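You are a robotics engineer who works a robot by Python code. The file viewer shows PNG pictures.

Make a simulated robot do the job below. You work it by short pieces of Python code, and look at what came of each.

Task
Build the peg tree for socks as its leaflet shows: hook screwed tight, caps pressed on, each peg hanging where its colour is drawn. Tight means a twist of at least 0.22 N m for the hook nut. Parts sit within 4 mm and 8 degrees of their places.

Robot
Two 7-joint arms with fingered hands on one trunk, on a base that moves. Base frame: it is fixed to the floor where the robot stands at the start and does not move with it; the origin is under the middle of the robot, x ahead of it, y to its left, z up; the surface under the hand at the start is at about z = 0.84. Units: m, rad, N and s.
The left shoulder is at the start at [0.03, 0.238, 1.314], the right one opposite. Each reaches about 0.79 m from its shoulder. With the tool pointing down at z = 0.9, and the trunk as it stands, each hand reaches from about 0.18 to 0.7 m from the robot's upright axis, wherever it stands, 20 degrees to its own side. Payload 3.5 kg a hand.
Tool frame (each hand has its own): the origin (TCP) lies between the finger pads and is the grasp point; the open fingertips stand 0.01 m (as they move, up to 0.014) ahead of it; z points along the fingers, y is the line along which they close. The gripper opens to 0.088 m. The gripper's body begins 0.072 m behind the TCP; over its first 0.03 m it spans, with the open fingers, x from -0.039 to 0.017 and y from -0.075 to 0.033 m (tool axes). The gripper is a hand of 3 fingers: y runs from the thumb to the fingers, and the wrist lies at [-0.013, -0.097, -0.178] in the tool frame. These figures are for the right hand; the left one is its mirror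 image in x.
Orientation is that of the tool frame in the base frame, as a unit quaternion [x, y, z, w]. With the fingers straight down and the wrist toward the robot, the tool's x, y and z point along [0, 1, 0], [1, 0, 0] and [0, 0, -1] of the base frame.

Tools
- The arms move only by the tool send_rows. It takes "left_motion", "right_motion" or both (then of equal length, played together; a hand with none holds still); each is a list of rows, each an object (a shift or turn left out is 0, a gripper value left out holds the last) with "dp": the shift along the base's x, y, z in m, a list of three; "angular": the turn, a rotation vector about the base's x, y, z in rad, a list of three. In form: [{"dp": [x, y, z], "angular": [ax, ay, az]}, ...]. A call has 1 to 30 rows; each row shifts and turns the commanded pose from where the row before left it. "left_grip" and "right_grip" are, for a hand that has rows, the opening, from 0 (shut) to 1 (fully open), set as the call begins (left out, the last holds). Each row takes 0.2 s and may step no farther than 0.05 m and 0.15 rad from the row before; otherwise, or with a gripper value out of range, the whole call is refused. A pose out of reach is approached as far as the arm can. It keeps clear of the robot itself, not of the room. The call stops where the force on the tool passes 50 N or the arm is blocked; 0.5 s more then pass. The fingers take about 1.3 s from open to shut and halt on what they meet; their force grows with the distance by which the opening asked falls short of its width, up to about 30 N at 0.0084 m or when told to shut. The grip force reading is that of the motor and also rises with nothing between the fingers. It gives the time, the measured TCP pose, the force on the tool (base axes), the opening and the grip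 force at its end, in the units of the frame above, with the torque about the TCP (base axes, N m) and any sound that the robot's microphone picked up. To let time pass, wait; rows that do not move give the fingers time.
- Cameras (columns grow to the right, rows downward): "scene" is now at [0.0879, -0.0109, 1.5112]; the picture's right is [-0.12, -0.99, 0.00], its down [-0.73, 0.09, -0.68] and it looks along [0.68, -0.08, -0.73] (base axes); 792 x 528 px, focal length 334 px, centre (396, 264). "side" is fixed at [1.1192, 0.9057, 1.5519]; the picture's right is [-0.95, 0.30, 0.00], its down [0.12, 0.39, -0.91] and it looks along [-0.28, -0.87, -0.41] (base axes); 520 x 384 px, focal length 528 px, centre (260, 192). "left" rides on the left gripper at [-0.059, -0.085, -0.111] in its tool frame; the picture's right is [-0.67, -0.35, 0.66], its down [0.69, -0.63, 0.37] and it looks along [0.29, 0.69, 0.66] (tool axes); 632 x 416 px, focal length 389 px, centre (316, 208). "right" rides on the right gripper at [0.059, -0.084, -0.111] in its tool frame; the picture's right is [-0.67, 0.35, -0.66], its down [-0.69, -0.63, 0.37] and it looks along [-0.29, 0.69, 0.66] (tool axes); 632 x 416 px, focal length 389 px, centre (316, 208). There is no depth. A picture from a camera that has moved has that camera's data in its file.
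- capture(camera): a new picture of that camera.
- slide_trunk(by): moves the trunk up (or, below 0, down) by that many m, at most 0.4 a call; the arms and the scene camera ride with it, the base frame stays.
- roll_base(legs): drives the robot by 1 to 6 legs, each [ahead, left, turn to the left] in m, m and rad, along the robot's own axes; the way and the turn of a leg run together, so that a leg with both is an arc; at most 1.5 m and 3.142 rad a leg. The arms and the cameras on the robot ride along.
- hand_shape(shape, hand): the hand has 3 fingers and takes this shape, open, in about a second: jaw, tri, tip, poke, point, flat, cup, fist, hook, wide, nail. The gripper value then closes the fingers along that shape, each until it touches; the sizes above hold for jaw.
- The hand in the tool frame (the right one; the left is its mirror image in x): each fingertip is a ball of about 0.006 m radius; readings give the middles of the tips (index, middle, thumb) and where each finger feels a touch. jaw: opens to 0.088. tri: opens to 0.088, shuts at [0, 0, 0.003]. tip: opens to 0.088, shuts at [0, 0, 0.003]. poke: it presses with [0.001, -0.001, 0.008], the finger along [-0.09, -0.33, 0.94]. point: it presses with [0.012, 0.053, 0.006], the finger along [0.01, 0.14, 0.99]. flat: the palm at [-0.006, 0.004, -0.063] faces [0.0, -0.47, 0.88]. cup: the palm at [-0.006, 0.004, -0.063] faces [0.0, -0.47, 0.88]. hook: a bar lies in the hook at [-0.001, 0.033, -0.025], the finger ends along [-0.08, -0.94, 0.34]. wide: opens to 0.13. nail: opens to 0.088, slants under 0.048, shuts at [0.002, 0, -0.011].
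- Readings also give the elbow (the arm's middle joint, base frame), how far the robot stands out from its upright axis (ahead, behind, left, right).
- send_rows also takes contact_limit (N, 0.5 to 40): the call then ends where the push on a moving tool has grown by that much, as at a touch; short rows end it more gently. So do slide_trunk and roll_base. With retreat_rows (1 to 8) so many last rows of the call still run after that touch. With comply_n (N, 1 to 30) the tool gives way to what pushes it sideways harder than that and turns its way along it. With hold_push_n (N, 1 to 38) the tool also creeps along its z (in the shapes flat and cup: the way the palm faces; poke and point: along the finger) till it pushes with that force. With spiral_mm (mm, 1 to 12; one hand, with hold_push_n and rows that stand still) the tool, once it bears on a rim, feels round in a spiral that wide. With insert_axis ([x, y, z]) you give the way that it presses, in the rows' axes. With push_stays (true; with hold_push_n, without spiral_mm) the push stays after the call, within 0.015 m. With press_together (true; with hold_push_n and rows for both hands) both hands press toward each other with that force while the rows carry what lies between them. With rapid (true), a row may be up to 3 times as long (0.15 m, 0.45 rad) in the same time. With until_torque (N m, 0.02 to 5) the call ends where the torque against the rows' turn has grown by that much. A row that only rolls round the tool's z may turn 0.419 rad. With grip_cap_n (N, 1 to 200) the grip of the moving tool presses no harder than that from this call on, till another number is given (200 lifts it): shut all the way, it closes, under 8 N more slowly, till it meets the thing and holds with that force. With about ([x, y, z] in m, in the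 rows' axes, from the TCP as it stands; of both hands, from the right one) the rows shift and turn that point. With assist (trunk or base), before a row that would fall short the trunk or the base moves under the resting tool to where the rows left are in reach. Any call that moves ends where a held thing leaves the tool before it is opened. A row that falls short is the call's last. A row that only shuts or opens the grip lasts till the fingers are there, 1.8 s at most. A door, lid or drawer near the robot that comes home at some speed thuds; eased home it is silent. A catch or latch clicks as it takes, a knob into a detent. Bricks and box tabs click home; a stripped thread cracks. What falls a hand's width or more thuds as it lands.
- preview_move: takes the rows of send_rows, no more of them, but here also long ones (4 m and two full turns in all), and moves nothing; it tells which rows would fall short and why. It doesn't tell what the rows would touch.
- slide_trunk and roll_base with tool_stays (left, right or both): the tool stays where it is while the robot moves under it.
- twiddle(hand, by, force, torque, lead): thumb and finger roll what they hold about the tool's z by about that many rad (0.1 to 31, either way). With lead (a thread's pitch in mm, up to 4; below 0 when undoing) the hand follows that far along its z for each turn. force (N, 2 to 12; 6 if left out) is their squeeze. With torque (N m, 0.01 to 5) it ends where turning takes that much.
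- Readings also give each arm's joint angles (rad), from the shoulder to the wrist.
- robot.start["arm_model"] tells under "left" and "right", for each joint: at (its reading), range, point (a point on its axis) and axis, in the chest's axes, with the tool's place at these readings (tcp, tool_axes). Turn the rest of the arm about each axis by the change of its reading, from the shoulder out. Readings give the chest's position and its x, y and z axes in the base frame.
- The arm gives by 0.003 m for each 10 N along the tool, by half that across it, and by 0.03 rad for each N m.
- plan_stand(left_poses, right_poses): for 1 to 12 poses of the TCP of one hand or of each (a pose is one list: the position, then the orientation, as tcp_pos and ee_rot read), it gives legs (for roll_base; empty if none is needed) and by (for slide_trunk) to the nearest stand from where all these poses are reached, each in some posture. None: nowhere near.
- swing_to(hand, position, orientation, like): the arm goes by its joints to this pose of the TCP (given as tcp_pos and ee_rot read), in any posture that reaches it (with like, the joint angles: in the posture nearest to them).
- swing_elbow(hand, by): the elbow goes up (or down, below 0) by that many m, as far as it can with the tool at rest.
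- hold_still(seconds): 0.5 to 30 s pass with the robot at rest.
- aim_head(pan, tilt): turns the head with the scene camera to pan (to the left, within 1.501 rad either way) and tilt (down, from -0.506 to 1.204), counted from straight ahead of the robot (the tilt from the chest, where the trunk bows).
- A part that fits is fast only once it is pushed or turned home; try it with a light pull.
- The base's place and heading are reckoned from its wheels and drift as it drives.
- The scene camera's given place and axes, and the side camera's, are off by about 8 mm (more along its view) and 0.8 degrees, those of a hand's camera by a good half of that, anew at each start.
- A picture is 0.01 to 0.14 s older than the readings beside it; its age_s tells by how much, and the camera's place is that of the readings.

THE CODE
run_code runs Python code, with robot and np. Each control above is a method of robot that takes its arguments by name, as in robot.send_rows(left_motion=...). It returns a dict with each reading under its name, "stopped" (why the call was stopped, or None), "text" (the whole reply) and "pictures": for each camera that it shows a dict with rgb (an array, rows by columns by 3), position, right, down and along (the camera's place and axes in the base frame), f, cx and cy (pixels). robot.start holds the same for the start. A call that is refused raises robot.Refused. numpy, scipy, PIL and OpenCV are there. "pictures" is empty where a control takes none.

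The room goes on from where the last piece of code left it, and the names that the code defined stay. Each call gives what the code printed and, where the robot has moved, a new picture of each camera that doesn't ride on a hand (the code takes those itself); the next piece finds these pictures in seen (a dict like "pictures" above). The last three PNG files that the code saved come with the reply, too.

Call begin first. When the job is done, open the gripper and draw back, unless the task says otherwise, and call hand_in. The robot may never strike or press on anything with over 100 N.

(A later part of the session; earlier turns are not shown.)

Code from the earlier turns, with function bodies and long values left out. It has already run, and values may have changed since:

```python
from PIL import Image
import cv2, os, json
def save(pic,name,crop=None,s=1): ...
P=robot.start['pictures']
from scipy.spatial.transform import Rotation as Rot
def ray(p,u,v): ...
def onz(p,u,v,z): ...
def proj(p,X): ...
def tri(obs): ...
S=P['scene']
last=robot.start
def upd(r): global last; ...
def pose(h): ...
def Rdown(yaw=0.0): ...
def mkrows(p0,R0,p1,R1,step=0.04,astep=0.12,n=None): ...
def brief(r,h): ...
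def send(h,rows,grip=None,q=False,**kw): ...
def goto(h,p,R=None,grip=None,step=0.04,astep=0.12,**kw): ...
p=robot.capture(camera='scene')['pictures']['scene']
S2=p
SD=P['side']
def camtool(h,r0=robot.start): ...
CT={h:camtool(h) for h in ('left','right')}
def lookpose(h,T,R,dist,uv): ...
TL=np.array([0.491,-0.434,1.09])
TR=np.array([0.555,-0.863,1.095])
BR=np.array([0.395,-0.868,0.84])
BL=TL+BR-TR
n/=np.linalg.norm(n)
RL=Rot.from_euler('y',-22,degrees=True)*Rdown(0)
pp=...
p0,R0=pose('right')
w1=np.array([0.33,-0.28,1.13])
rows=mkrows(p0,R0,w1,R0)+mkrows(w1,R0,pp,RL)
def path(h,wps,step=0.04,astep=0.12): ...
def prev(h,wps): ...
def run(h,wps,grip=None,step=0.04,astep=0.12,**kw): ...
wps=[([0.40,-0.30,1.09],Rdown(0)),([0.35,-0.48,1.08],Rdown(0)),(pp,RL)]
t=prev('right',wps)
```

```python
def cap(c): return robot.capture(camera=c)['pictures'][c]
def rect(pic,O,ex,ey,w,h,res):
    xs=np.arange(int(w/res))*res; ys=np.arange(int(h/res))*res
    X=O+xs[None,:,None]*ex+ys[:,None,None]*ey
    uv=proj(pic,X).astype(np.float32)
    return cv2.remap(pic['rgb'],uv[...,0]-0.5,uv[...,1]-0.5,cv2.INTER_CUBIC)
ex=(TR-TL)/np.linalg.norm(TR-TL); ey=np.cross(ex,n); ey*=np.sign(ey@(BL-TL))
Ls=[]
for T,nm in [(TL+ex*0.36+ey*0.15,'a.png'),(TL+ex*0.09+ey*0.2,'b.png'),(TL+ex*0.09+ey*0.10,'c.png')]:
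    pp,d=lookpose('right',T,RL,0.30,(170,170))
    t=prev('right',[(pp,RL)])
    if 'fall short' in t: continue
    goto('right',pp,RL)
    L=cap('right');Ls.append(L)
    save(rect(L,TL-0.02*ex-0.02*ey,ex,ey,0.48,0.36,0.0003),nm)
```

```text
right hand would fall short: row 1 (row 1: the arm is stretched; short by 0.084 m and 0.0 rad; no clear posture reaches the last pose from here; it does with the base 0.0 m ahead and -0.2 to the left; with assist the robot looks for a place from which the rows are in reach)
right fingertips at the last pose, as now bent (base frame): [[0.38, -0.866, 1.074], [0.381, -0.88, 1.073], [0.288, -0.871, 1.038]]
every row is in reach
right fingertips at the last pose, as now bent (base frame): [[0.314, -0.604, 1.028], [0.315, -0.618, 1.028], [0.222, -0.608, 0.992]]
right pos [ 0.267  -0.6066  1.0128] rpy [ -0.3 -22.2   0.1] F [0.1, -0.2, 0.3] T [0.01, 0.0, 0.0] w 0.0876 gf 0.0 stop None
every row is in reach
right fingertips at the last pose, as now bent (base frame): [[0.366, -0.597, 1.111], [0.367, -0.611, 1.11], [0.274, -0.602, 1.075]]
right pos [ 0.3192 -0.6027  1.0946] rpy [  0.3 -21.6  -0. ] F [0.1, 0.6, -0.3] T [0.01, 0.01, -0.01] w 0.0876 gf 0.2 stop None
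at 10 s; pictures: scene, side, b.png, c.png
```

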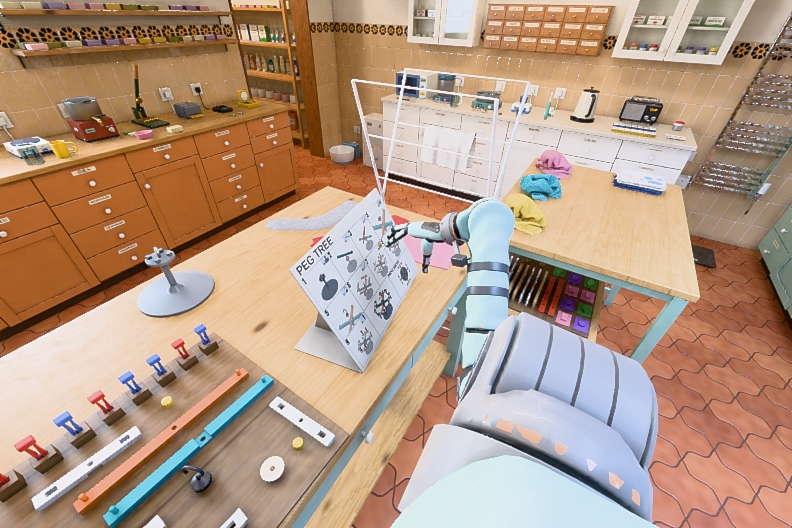

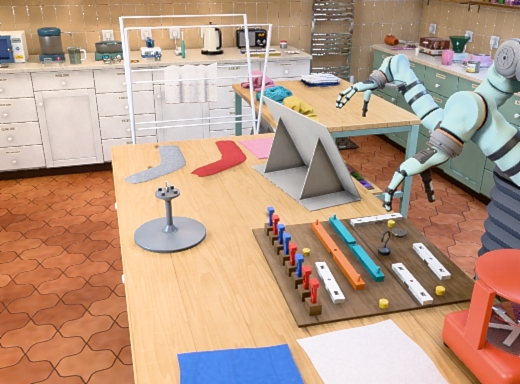

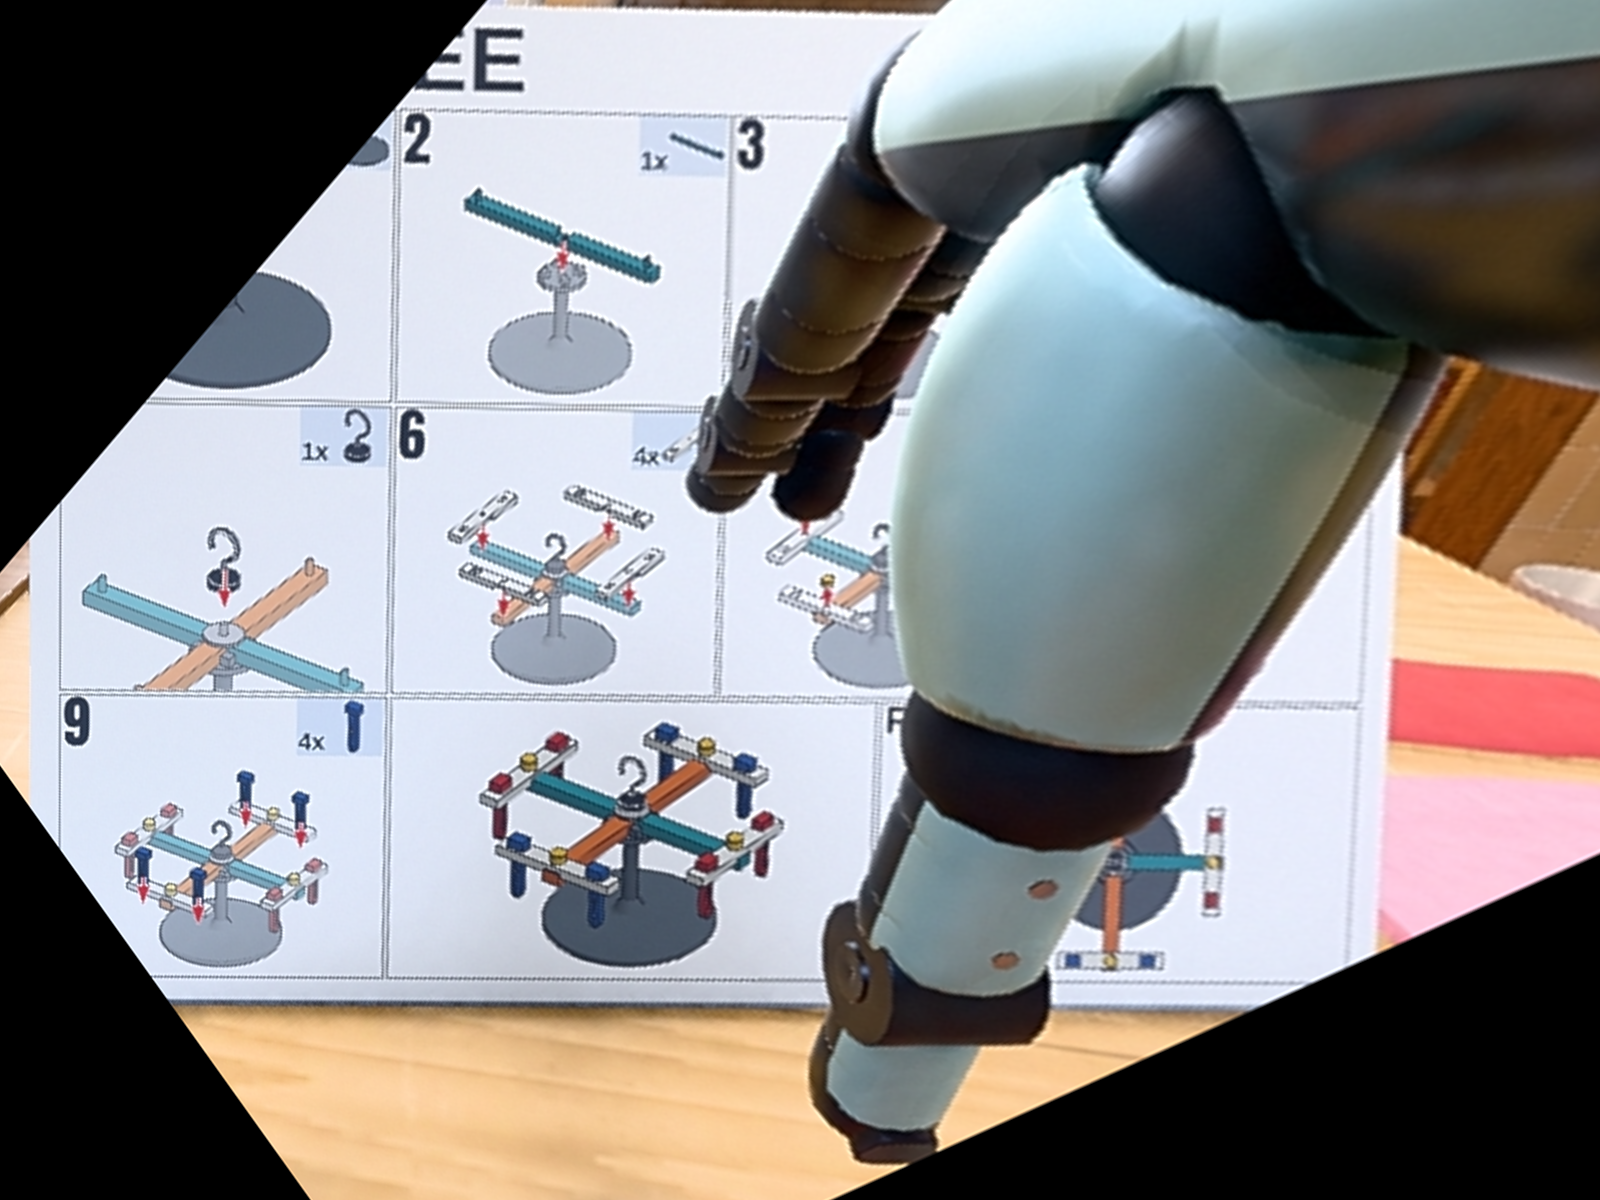

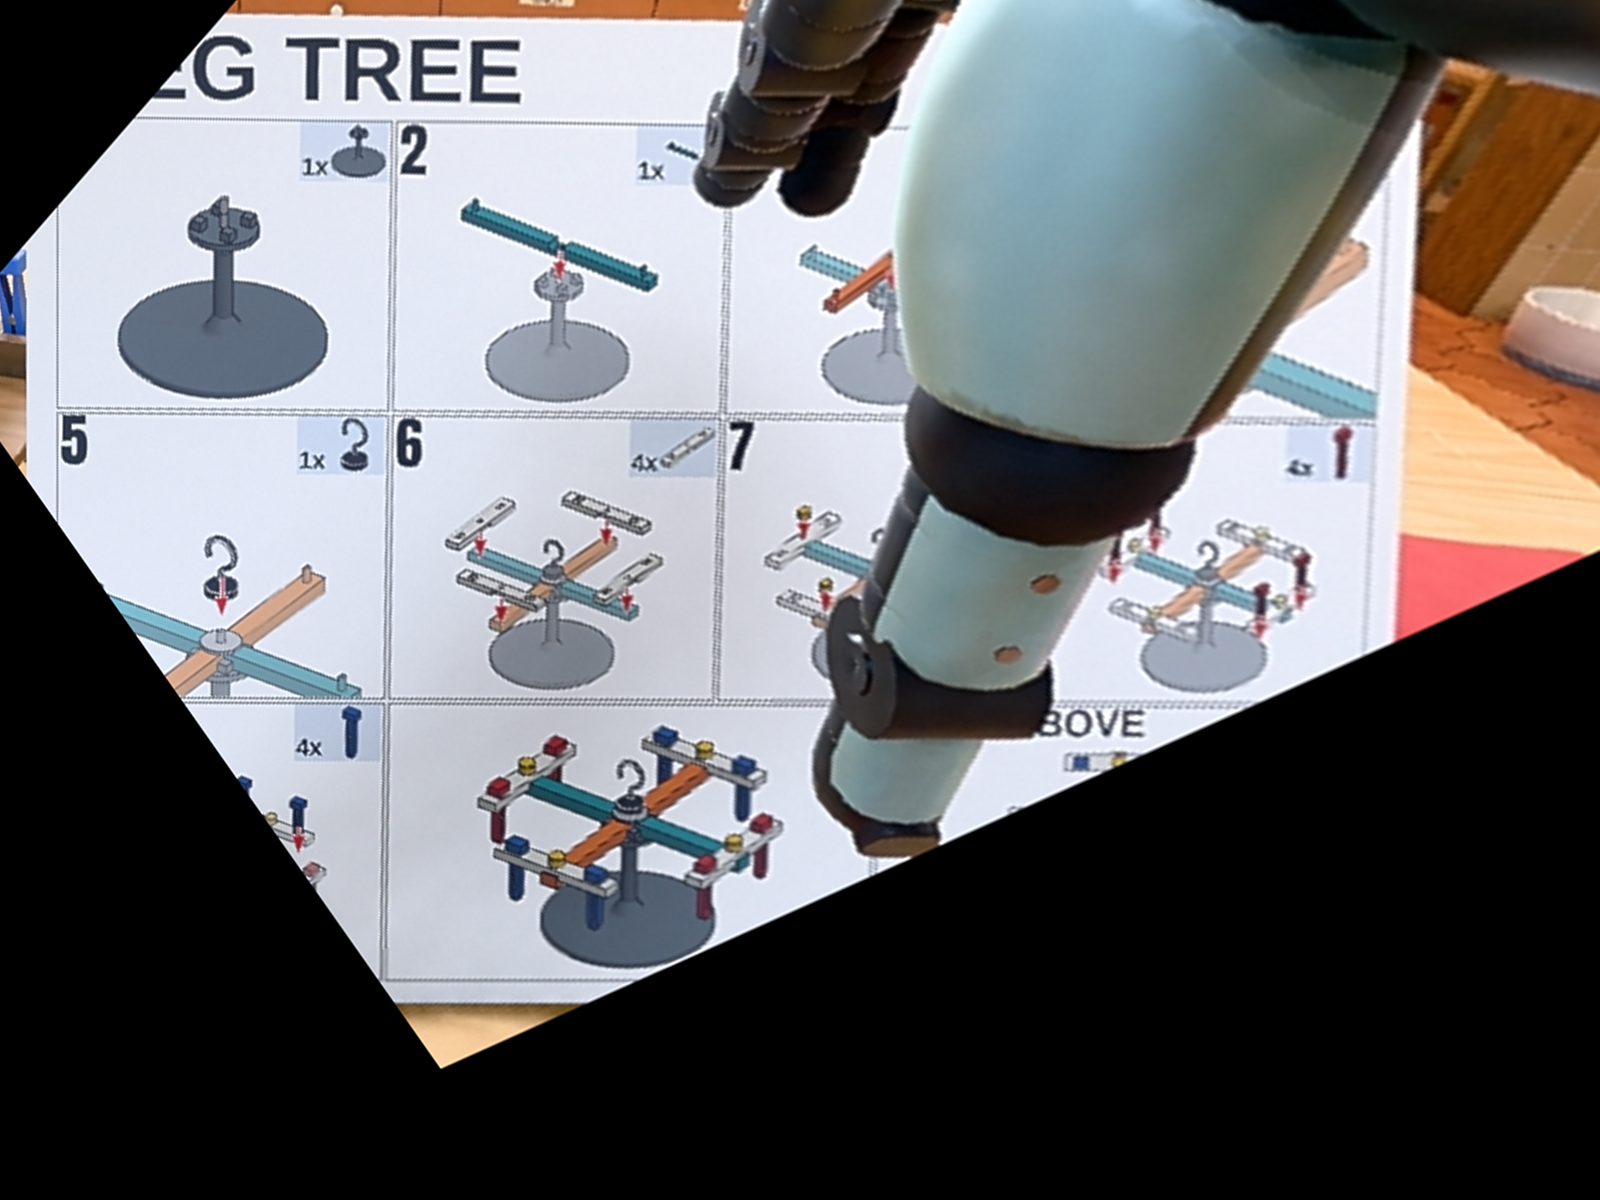

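```python
RL2=Rot.from_euler('z',-35,degrees=True)*RL
for T,nm in [(TL+ex*0.33+ey*0.09,'a.png'),(TL+ex*0.33+ey*0.19,'b.png')]:
    pp,d=lookpose('right',T,RL2,0.30,(170,170))
    print(pp,[(pp+RL2.apply(t)-TL)@n for t in ([0,0.06,0.01],[0,-0.06,0.01])])
    t=prev('right',[(pp,RL2)])
    if 'fall short' in t: continue
    goto('right',pp,RL2)
    L=cap('right');Ls.append(L)
    save(rect(L,TL+0.17*ex-0.0*ey,ex,ey,0.28,0.30,0.00025),nm)
```

```text
[ 0.3446 -0.7477  1.1066] [np.float64(0.1393110186326674), np.float64(0.18446657939891214)]
every row is in reach
right fingertips at the last pose, as now bent (base frame): [[0.386, -0.77, 1.123], [0.379, -0.782, 1.122], [0.308, -0.721, 1.086]]
right pos [ 0.3444 -0.7493  1.1061] rpy [ -0.2 -22.1 -34.8] F [0.2, -0.8, -1.0] T [0.0, 0.04, -0.01] w 0.0876 gf 0.1 stop None
[ 0.2924 -0.7565  1.0218] [np.float64(0.13931101863266745), np.float64(0.18446657939891217)]
every row is in reach
right fingertips at the last pose, as now bent (base frame): [[0.333, -0.777, 1.038], [0.326, -0.789, 1.038], [0.255, -0.728, 1.002]]
right pos [ 0.2929 -0.7545  1.0223] rpy [  0.1 -22.1 -35.4] F [-0.4, -0.6, 0.2] T [0.01, 0.02, 0.01] w 0.0876 gf 0.0 stop None
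at 13 s; pictures: scene, side, a.png, b.png
```

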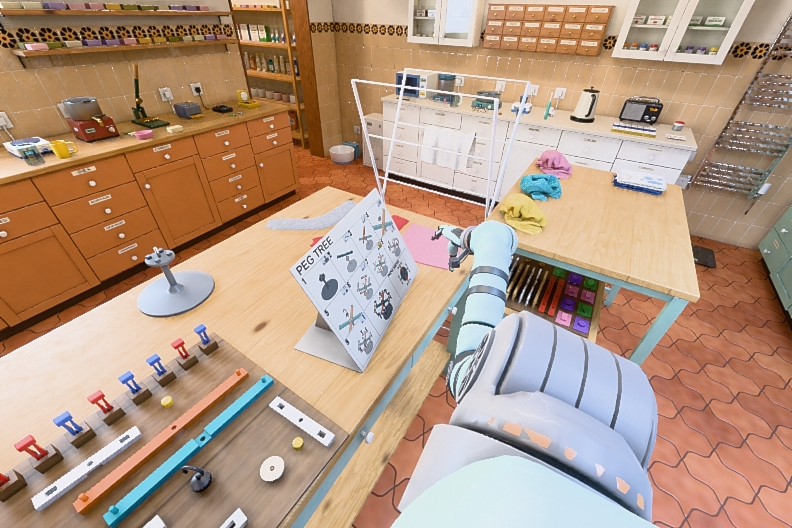

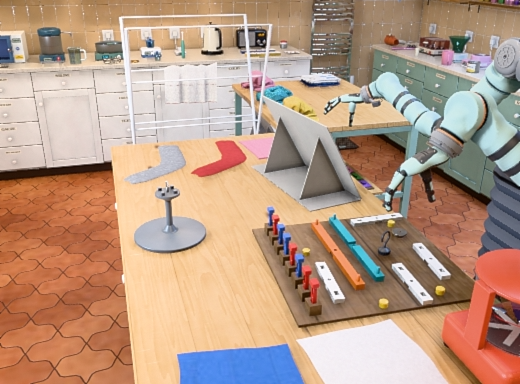

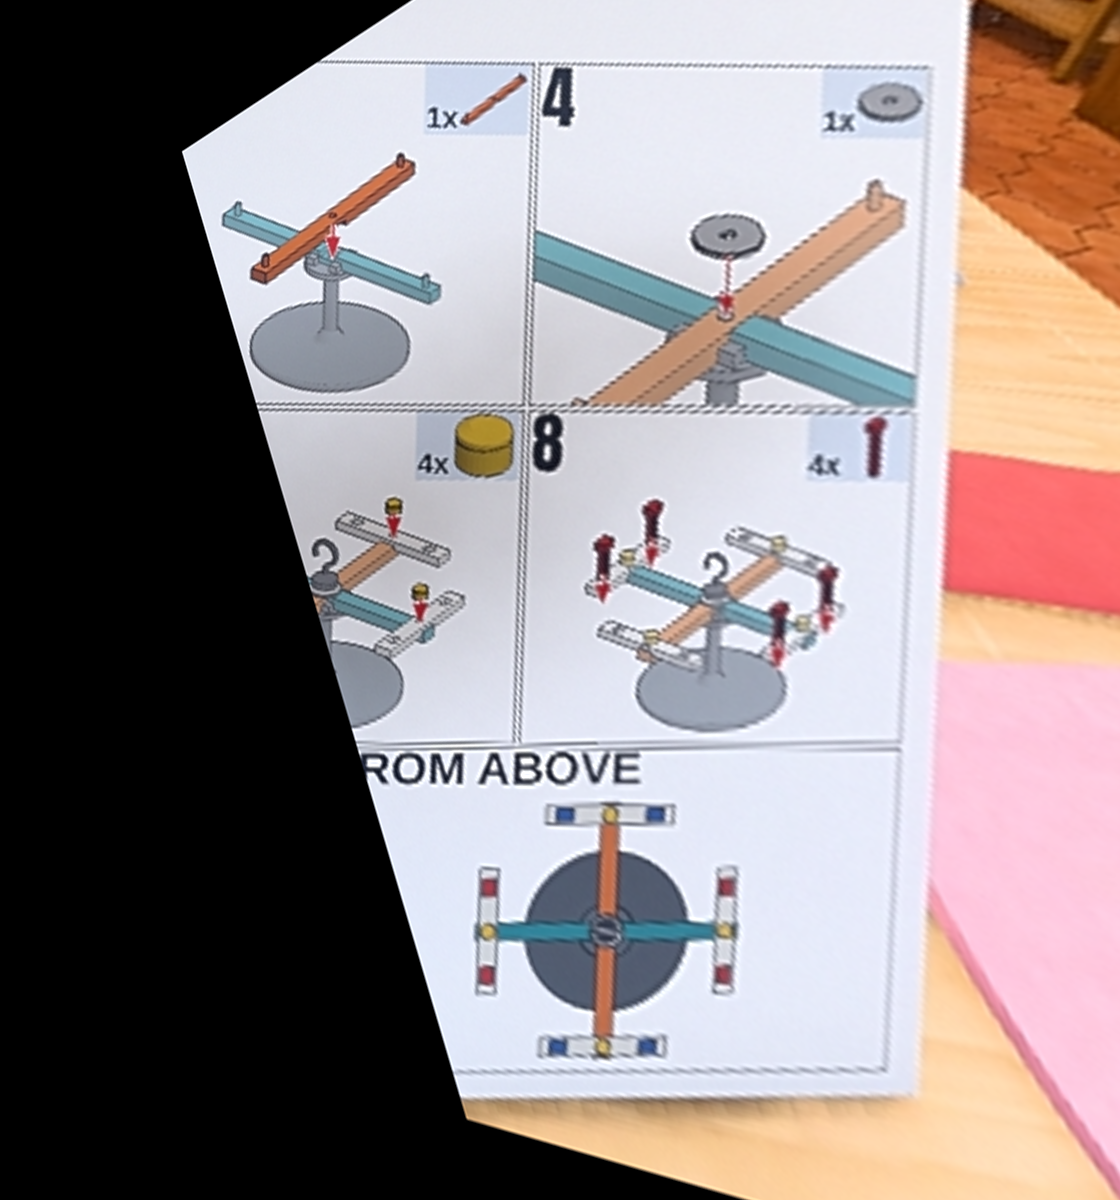

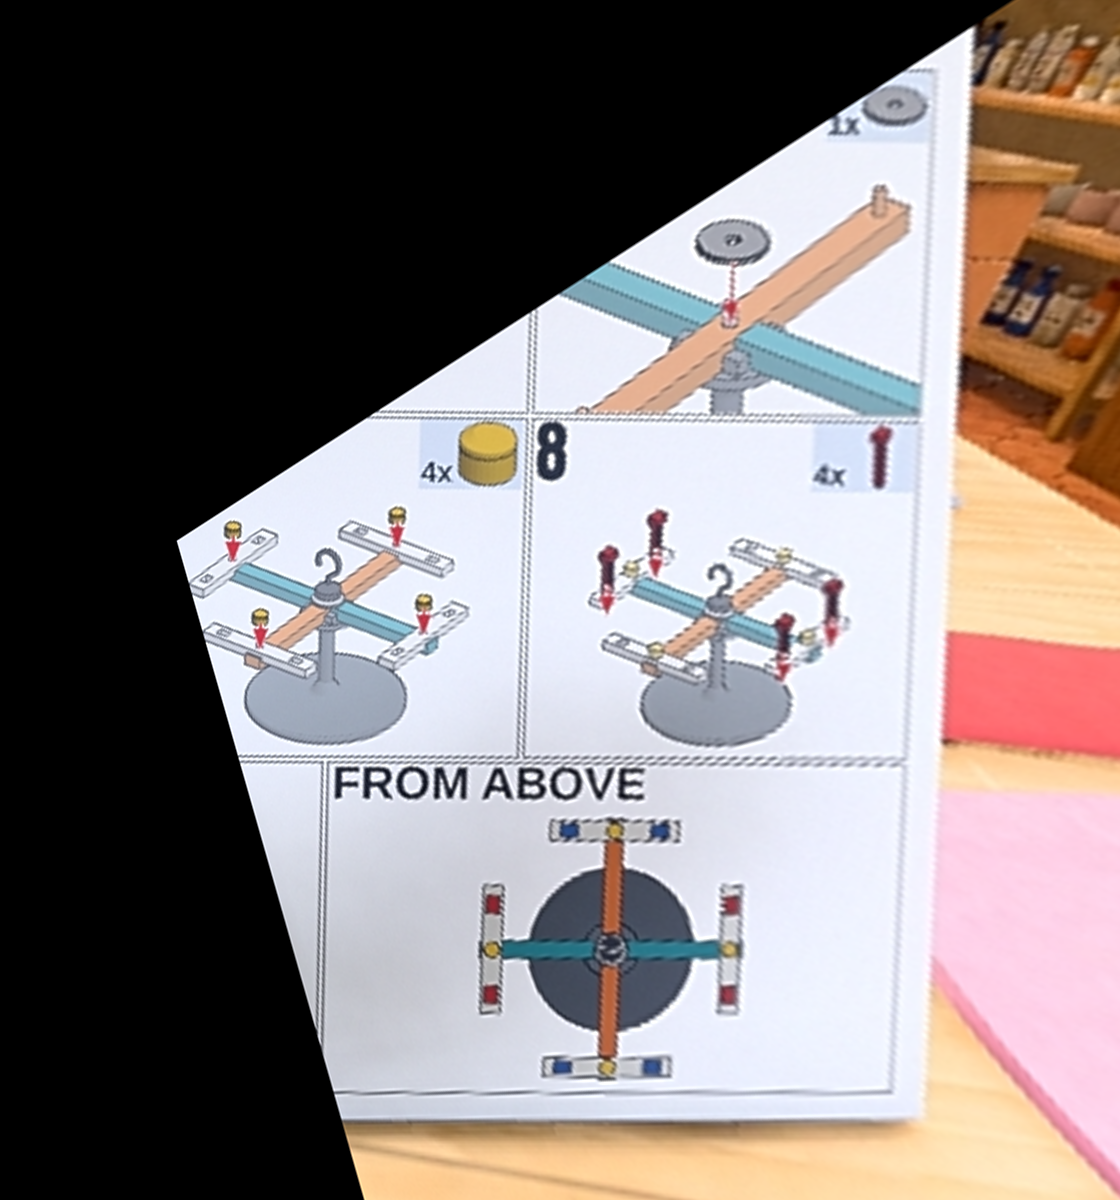

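```python
wps=[([0.30,-0.62,1.08],Rdown(0)),([0.35,-0.45,1.09],Rdown(0)),([0.42,-0.27,1.09],Rdown(0))]
t=prev('right',wps)
if 'fall short' not in t: run('right',wps)
def PQ(p,R): return list(map(float,p))+list(map(float,R.as_quat()))
for ps in ([PQ([0.96,-0.405,1.0],Rdown(0))],[PQ([0.96,-0.405,0.93],Rot.from_euler('y',-60,degrees=True)*Rdown(np.pi/2))],[PQ([1.12,-0.405,1.0],Rdown(0)),PQ([0.8,-0.405,1.0],Rdown(0))],[PQ([0.85,-0.2,1.0],Rdown(0))],[PQ([0.75,-0.2,0.92],Rdown(0))]):
    r=robot.plan_stand(right_poses=ps); print(r['text'])
r=upd(robot.aim_head(pan=-0.1,tilt=1.15))
```

```text
every row is in reach
right fingertips at the last pose, as now bent (base frame): [[0.469, -0.265, 1.087], [0.47, -0.279, 1.086], [0.37, -0.27, 1.089]]
right pos [ 0.4215 -0.2694  1.0887] rpy [0.  0.  0.2] F [0.0, 0.0, 0.6] T [-0.03, 0.01, 0.03] w 0.0876 gf 0.0 stop None
legs: [[0.075, -0.375, 0.0], [0.0, 0.0, 1.571]]
by: -0.1
legs: [[0.075, -0.525, 0.0], [0.0, 0.0, 1.571]]
by: -0.2
legs: None
by: None
legs: [[0.075, -0.075, 0.0], [0.0, 0.0, 1.571]]
by: -0.1
legs: [[0.075, 0.0, 0.0]]
by: -0.3
at 19 s; pictures: scene, side
```

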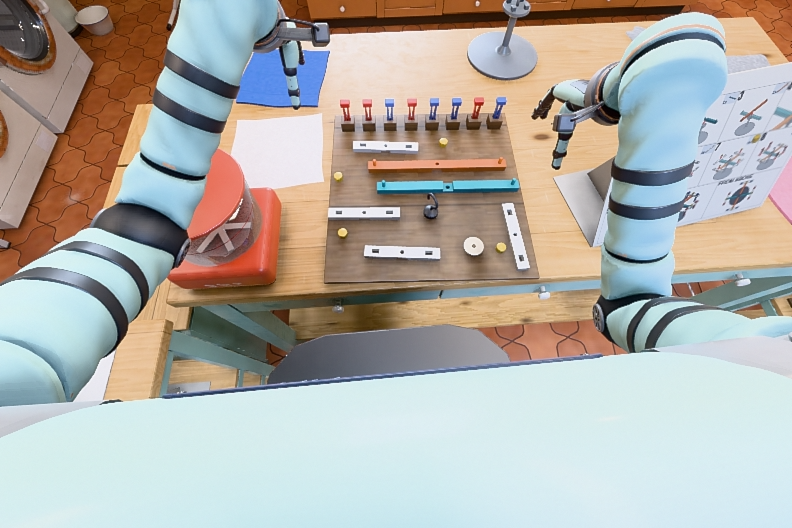

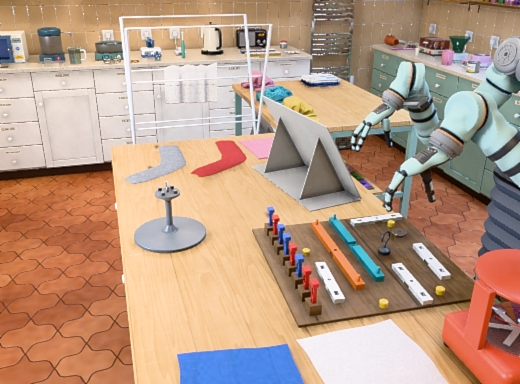

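```python
import time
V={}
for nm,(pa,ti) in dict(a=(1.4,0.6),b=(0.6,0.5),c=(-0.3,0.55)).items():
    upd(robot.aim_head(pan=pa,tilt=ti)); V[nm]=cap('scene')
    save(V[nm],nm+'.png',None,1.3)
upd(robot.aim_head(pan=-0.2,tilt=0.85))
```

```text
at 25 s; pictures: scene, side, a.png, b.png, c.png
```

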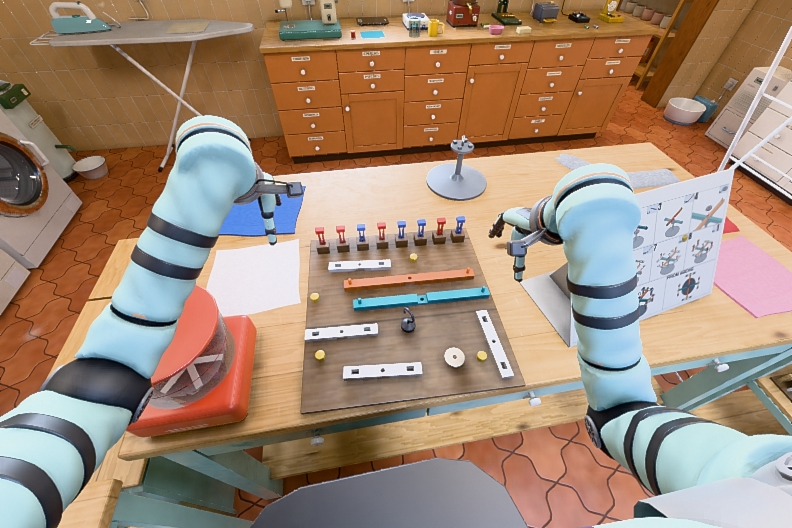

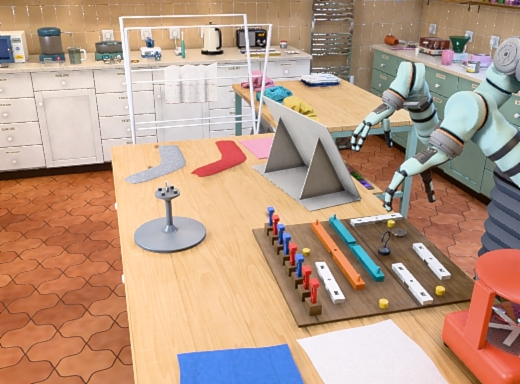

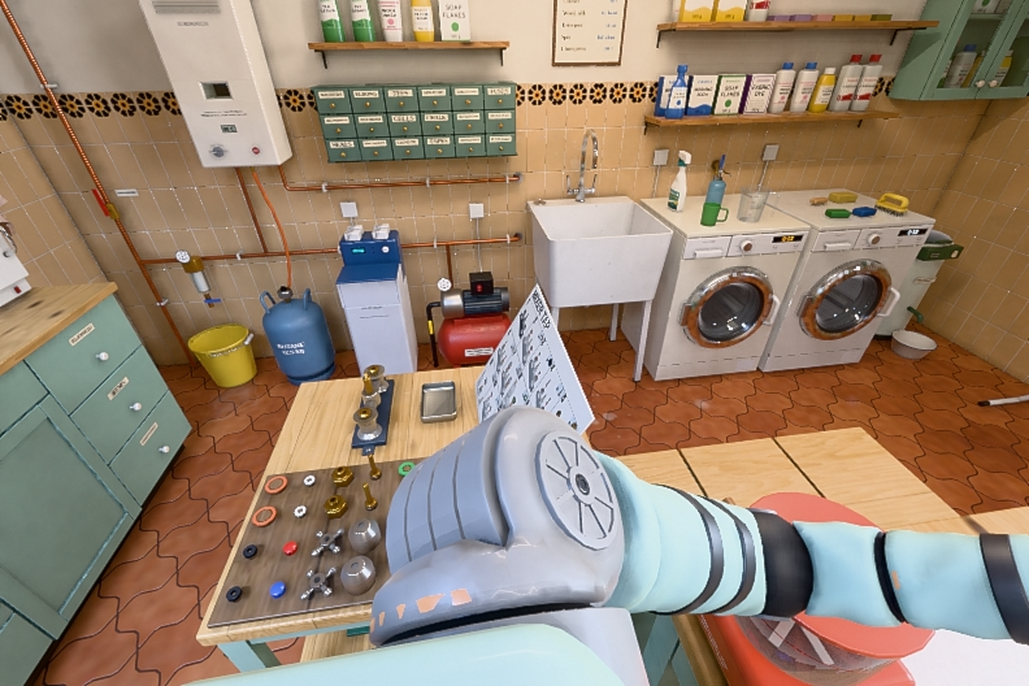

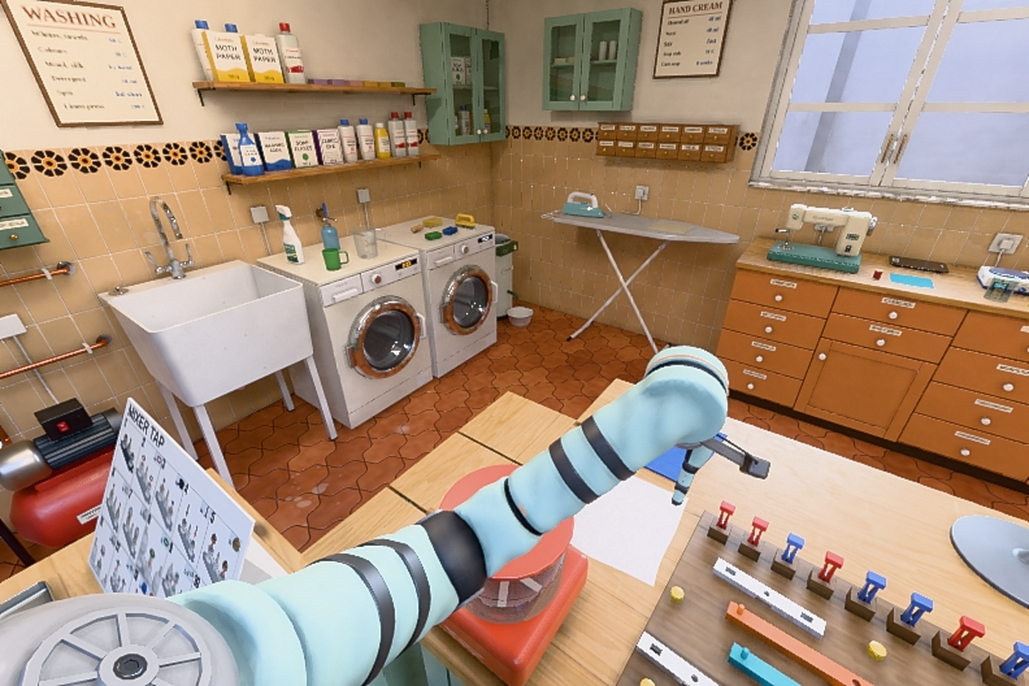

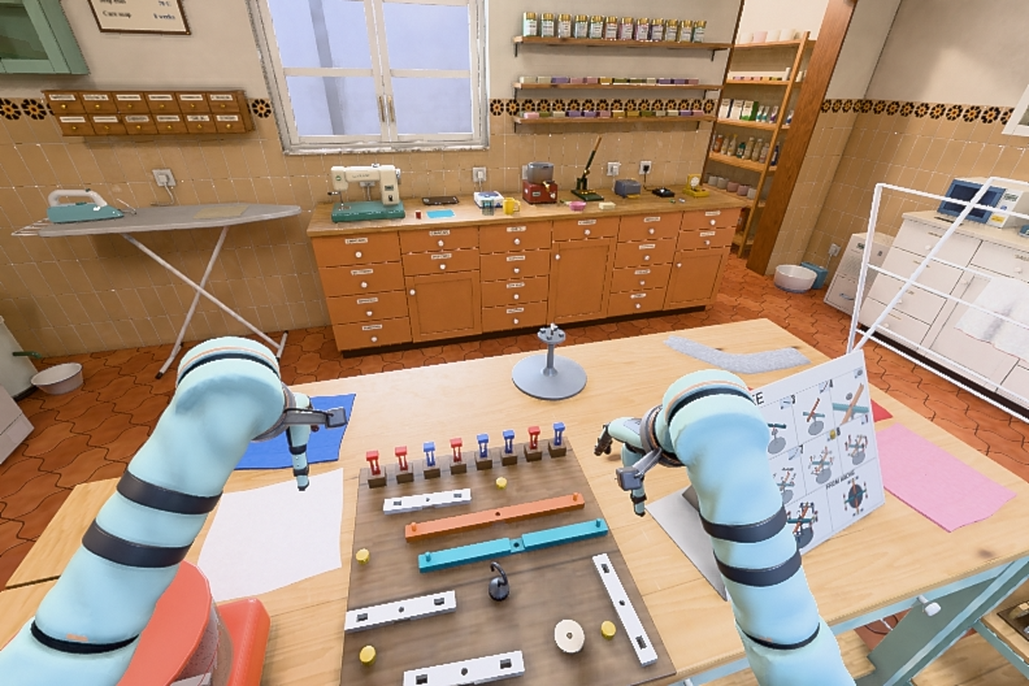

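```python
from PIL import ImageDraw
def topmap(pic,x0,x1,y0,y1,z,res,grid=0.1,name=None,marks=()):
    # x up, y left
    img=rect(pic,np.array([x1,y1,z]),np.array([0,-1.,0]),np.array([-1.,0,0]),y1-y0,x1-x0,res)
    im=Image.fromarray(img);d=ImageDraw.Draw(im,'RGBA')
    if grid:
        for x in np.arange(np.ceil(x0/grid)*grid,x1,grid):
            d.line([(0,(x1-x)/res),(im.width,(x1-x)/res)],fill=(0,255,0,110));d.text((2,(x1-x)/res),'%.3f'%x,fill=(0,0,0,255))
        for y in np.arange(np.ceil(y0/grid)*grid,y1,grid):
            d.line([((y1-y)/res,0),((y1-y)/res,im.height)],fill=(0,255,0,110));d.text(((y1-y)/res+2,2),'%.3f'%y,fill=(0,0,0,255))
    for m in marks:
        u,v=(y1-m[1])/res,(x1-m[0])/res; d.line([(u-6,v),(u+6,v)],fill=(255,0,255,255));d.line([(u,v-6),(u,v+6)],fill=(255,0,255,255))
    if name: im.save(name)
    return im
topmap(S,0.15,1.15,-1.0,0.6,0.835,0.00125,name='a.png')
topmap(S2,0.15,1.15,-1.0,0.2,0.835,0.00125,name='b.png')
pass
```

```text
at 25 s; pictures: a.png, b.png
```

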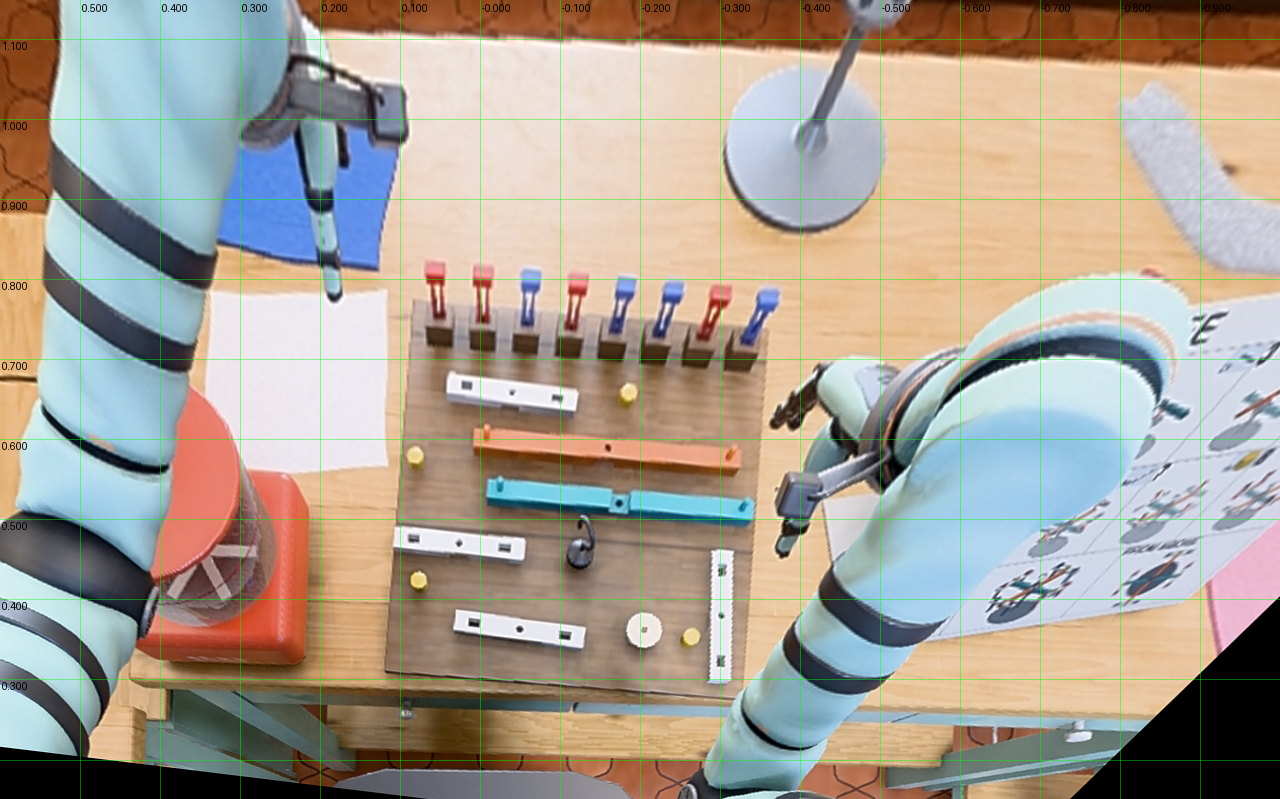

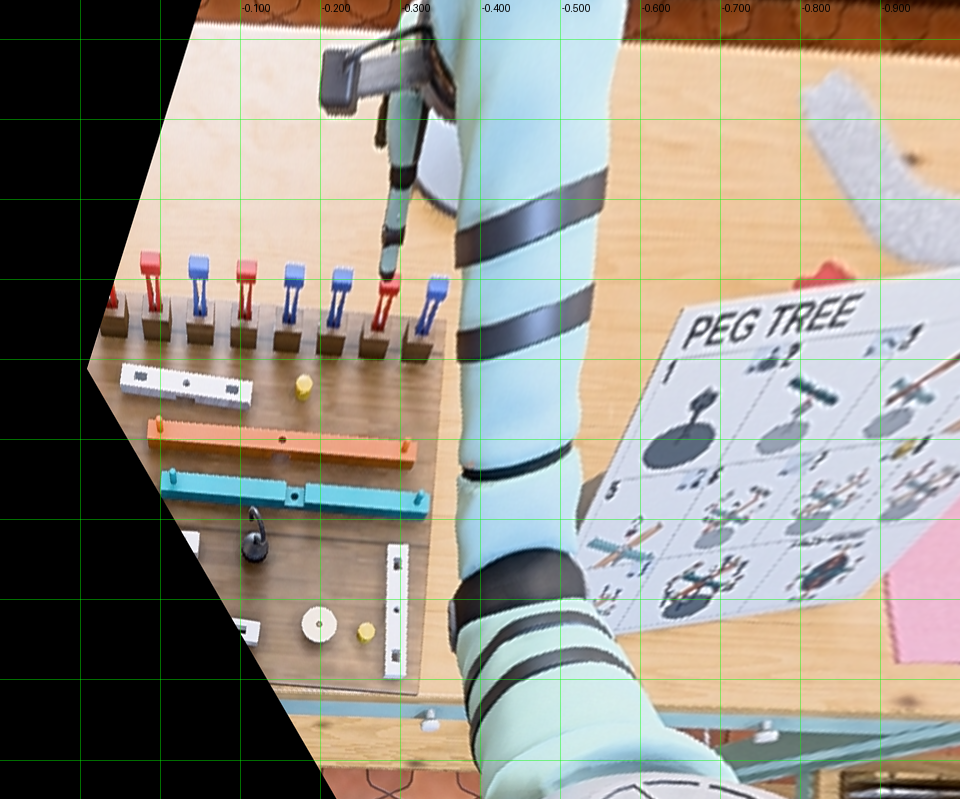

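```python
print(tri([(S,200,335),(SD,512,268)]))
CAL=[]
def snap(h,store=None):
    r=upd(robot.capture(camera=h)) if False else robot.capture(camera=h)
    pic=dict(r['pictures'][h]); pic['tcp']=np.array(last[h+'_tcp_pos']); pic['q']=np.array(last[h+'_ee_rot'])
    if store is not None: store.append(pic)
    return pic
views=[((0.47,-0.17,0.85),0,0,0.27),((0.55,-0.17,0.85),0,0,0.24),((0.63,-0.15,0.85),0,-10,0.26),((0.52,-0.15,0.85),40,0,0.25),((0.45,-0.12,0.85),80,0,0.25),((0.40,-0.15,0.85),50,12,0.25),((0.45,-0.2,0.85),20,10,0.25)]
for T,yaw,tilt,dist in views:
    R=Rot.from_euler('z',yaw,degrees=True)*Rot.from_euler('y',tilt,degrees=True)*Rdown(0)
    pp,d=lookpose('right',T,R,dist+0.03,(150,200)); print(pp,d)
```

```text
(array([0.4204, 0.2636, 1.0309]), [array([ 6.9, -4.9]), array([7.1, 1.9])])
[ 0.4007 -0.2329  0.9963] [ 0.5139  0.0119 -0.8577]
[ 0.4961 -0.2325  0.9705] [ 0.5139  0.0119 -0.8577]
[ 0.5429 -0.2127  0.9745] [ 0.6551  0.0119 -0.7555]
[ 0.5151 -0.2359  0.9791] [ 0.3861  0.3395 -0.8577]
[ 0.5014 -0.189   0.9791] [ 0.0775  0.5082 -0.8577]
[ 0.4281 -0.2139  0.9886] [ 0.1994  0.2561 -0.9459]
[ 0.4379 -0.2711  0.9874] [ 0.3316  0.1333 -0.934 ]
at 25 s; pictures: none, as the robot has not moved
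```

```python
def mosaic(ims,name,cols=2,s=1):
    ims=[Image.fromarray(i['rgb']) if isinstance(i,dict) else (Image.fromarray(i) if isinstance(i,np.ndarray) else i) for i in ims]
    w=max(i.width for i in ims);h=max(i.height for i in ims);rows=(len(ims)+cols-1)//cols
    M=Image.new('RGB',(w*cols,h*rows))
    for k,i in enumerate(ims): M.paste(i,((k%cols)*w,(k//cols)*h))
    if s!=1: M=M.resize((int(M.width*s),int(M.height*s)),Image.LANCZOS)
    M.save(name)
def hold(h,n=2,grip=None,q=True,**kw): return send(h,[{'dp':[0,0,0]}]*n,grip,q=q,**kw)
for T,yaw,tilt,dist in views:
    R=Rot.from_euler('z',yaw,degrees=True)*Rot.from_euler('y',tilt,degrees=True)*Rdown(0)
    pp,d=lookpose('right',T,R,dist+0.03,(150,200)); pp[2]=max(pp[2],0.99)
    t=robot.preview_move(right_motion=path('right',[(pp,R)]))['text']
    if 'fall short' in t: print(t); continue
    r=goto('right',pp,R); r=hold('right'); print(r['right_elbow'])
    snap('right',CAL)
mosaic(CAL,'a.png',2)
```

```text
right pos [ 0.3984 -0.2325  0.9962] rpy [-0.1 -0.1  0.2] F [-0.2, -0.8, -0.4] T [0.02, 0.0, 0.01] w 0.0876 gf 0.0 stop None
[0.0675, -0.325, 1.0228]
right pos [ 0.4961 -0.2326  0.9921] rpy [-0.1  0.2 -0.3] F [0.2, -0.2, -0.1] T [0.01, 0.0, -0.03] w 0.0876 gf 0.1 stop None
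[0.1505, -0.3208, 1.0473]
right pos [ 0.542  -0.2128  0.9894] rpy [ 0.2 -9.6  0.1] F [-0.3, -0.6, 0.5] T [0.02, 0.03, -0.01] w 0.0876 gf 0.1 stop None
[0.1626, -0.322, 1.0526]
right pos [ 0.5157 -0.2369  0.9895] rpy [-0.  -0.3 40.2] F [-0.2, -0.6, 0.7] T [-0.03, -0.03, -0.04] w 0.0876 gf 0.1 stop None
[0.1834, -0.3868, 1.0962]
right pos [ 0.5041 -0.1875  0.9895] rpy [ 0.  -0.2 80.1] F [-0.2, 0.8, -0.2] T [-0.02, -0.03, -0.02] w 0.0876 gf 0.0 stop None
[0.2258, -0.3697, 1.125]
right pos [ 0.4268 -0.2132  0.989 ] rpy [-0.5 11.9 49.8] F [0.1, -0.1, -0.9] T [0.01, -0.02, -0.01] w 0.0876 gf 0.1 stop None
[0.1654, -0.4185, 1.1112]
right pos [ 0.4381 -0.2727  0.9897] rpy [ 0.3 10.3 19.8] F [0.0, -0.3, 0.6] T [-0.01, -0.01, 0.02] w 0.0876 gf 0.0 stop None
[0.1377, -0.4371, 1.1097]
at 37 s; pictures: scene, side, a.png
```

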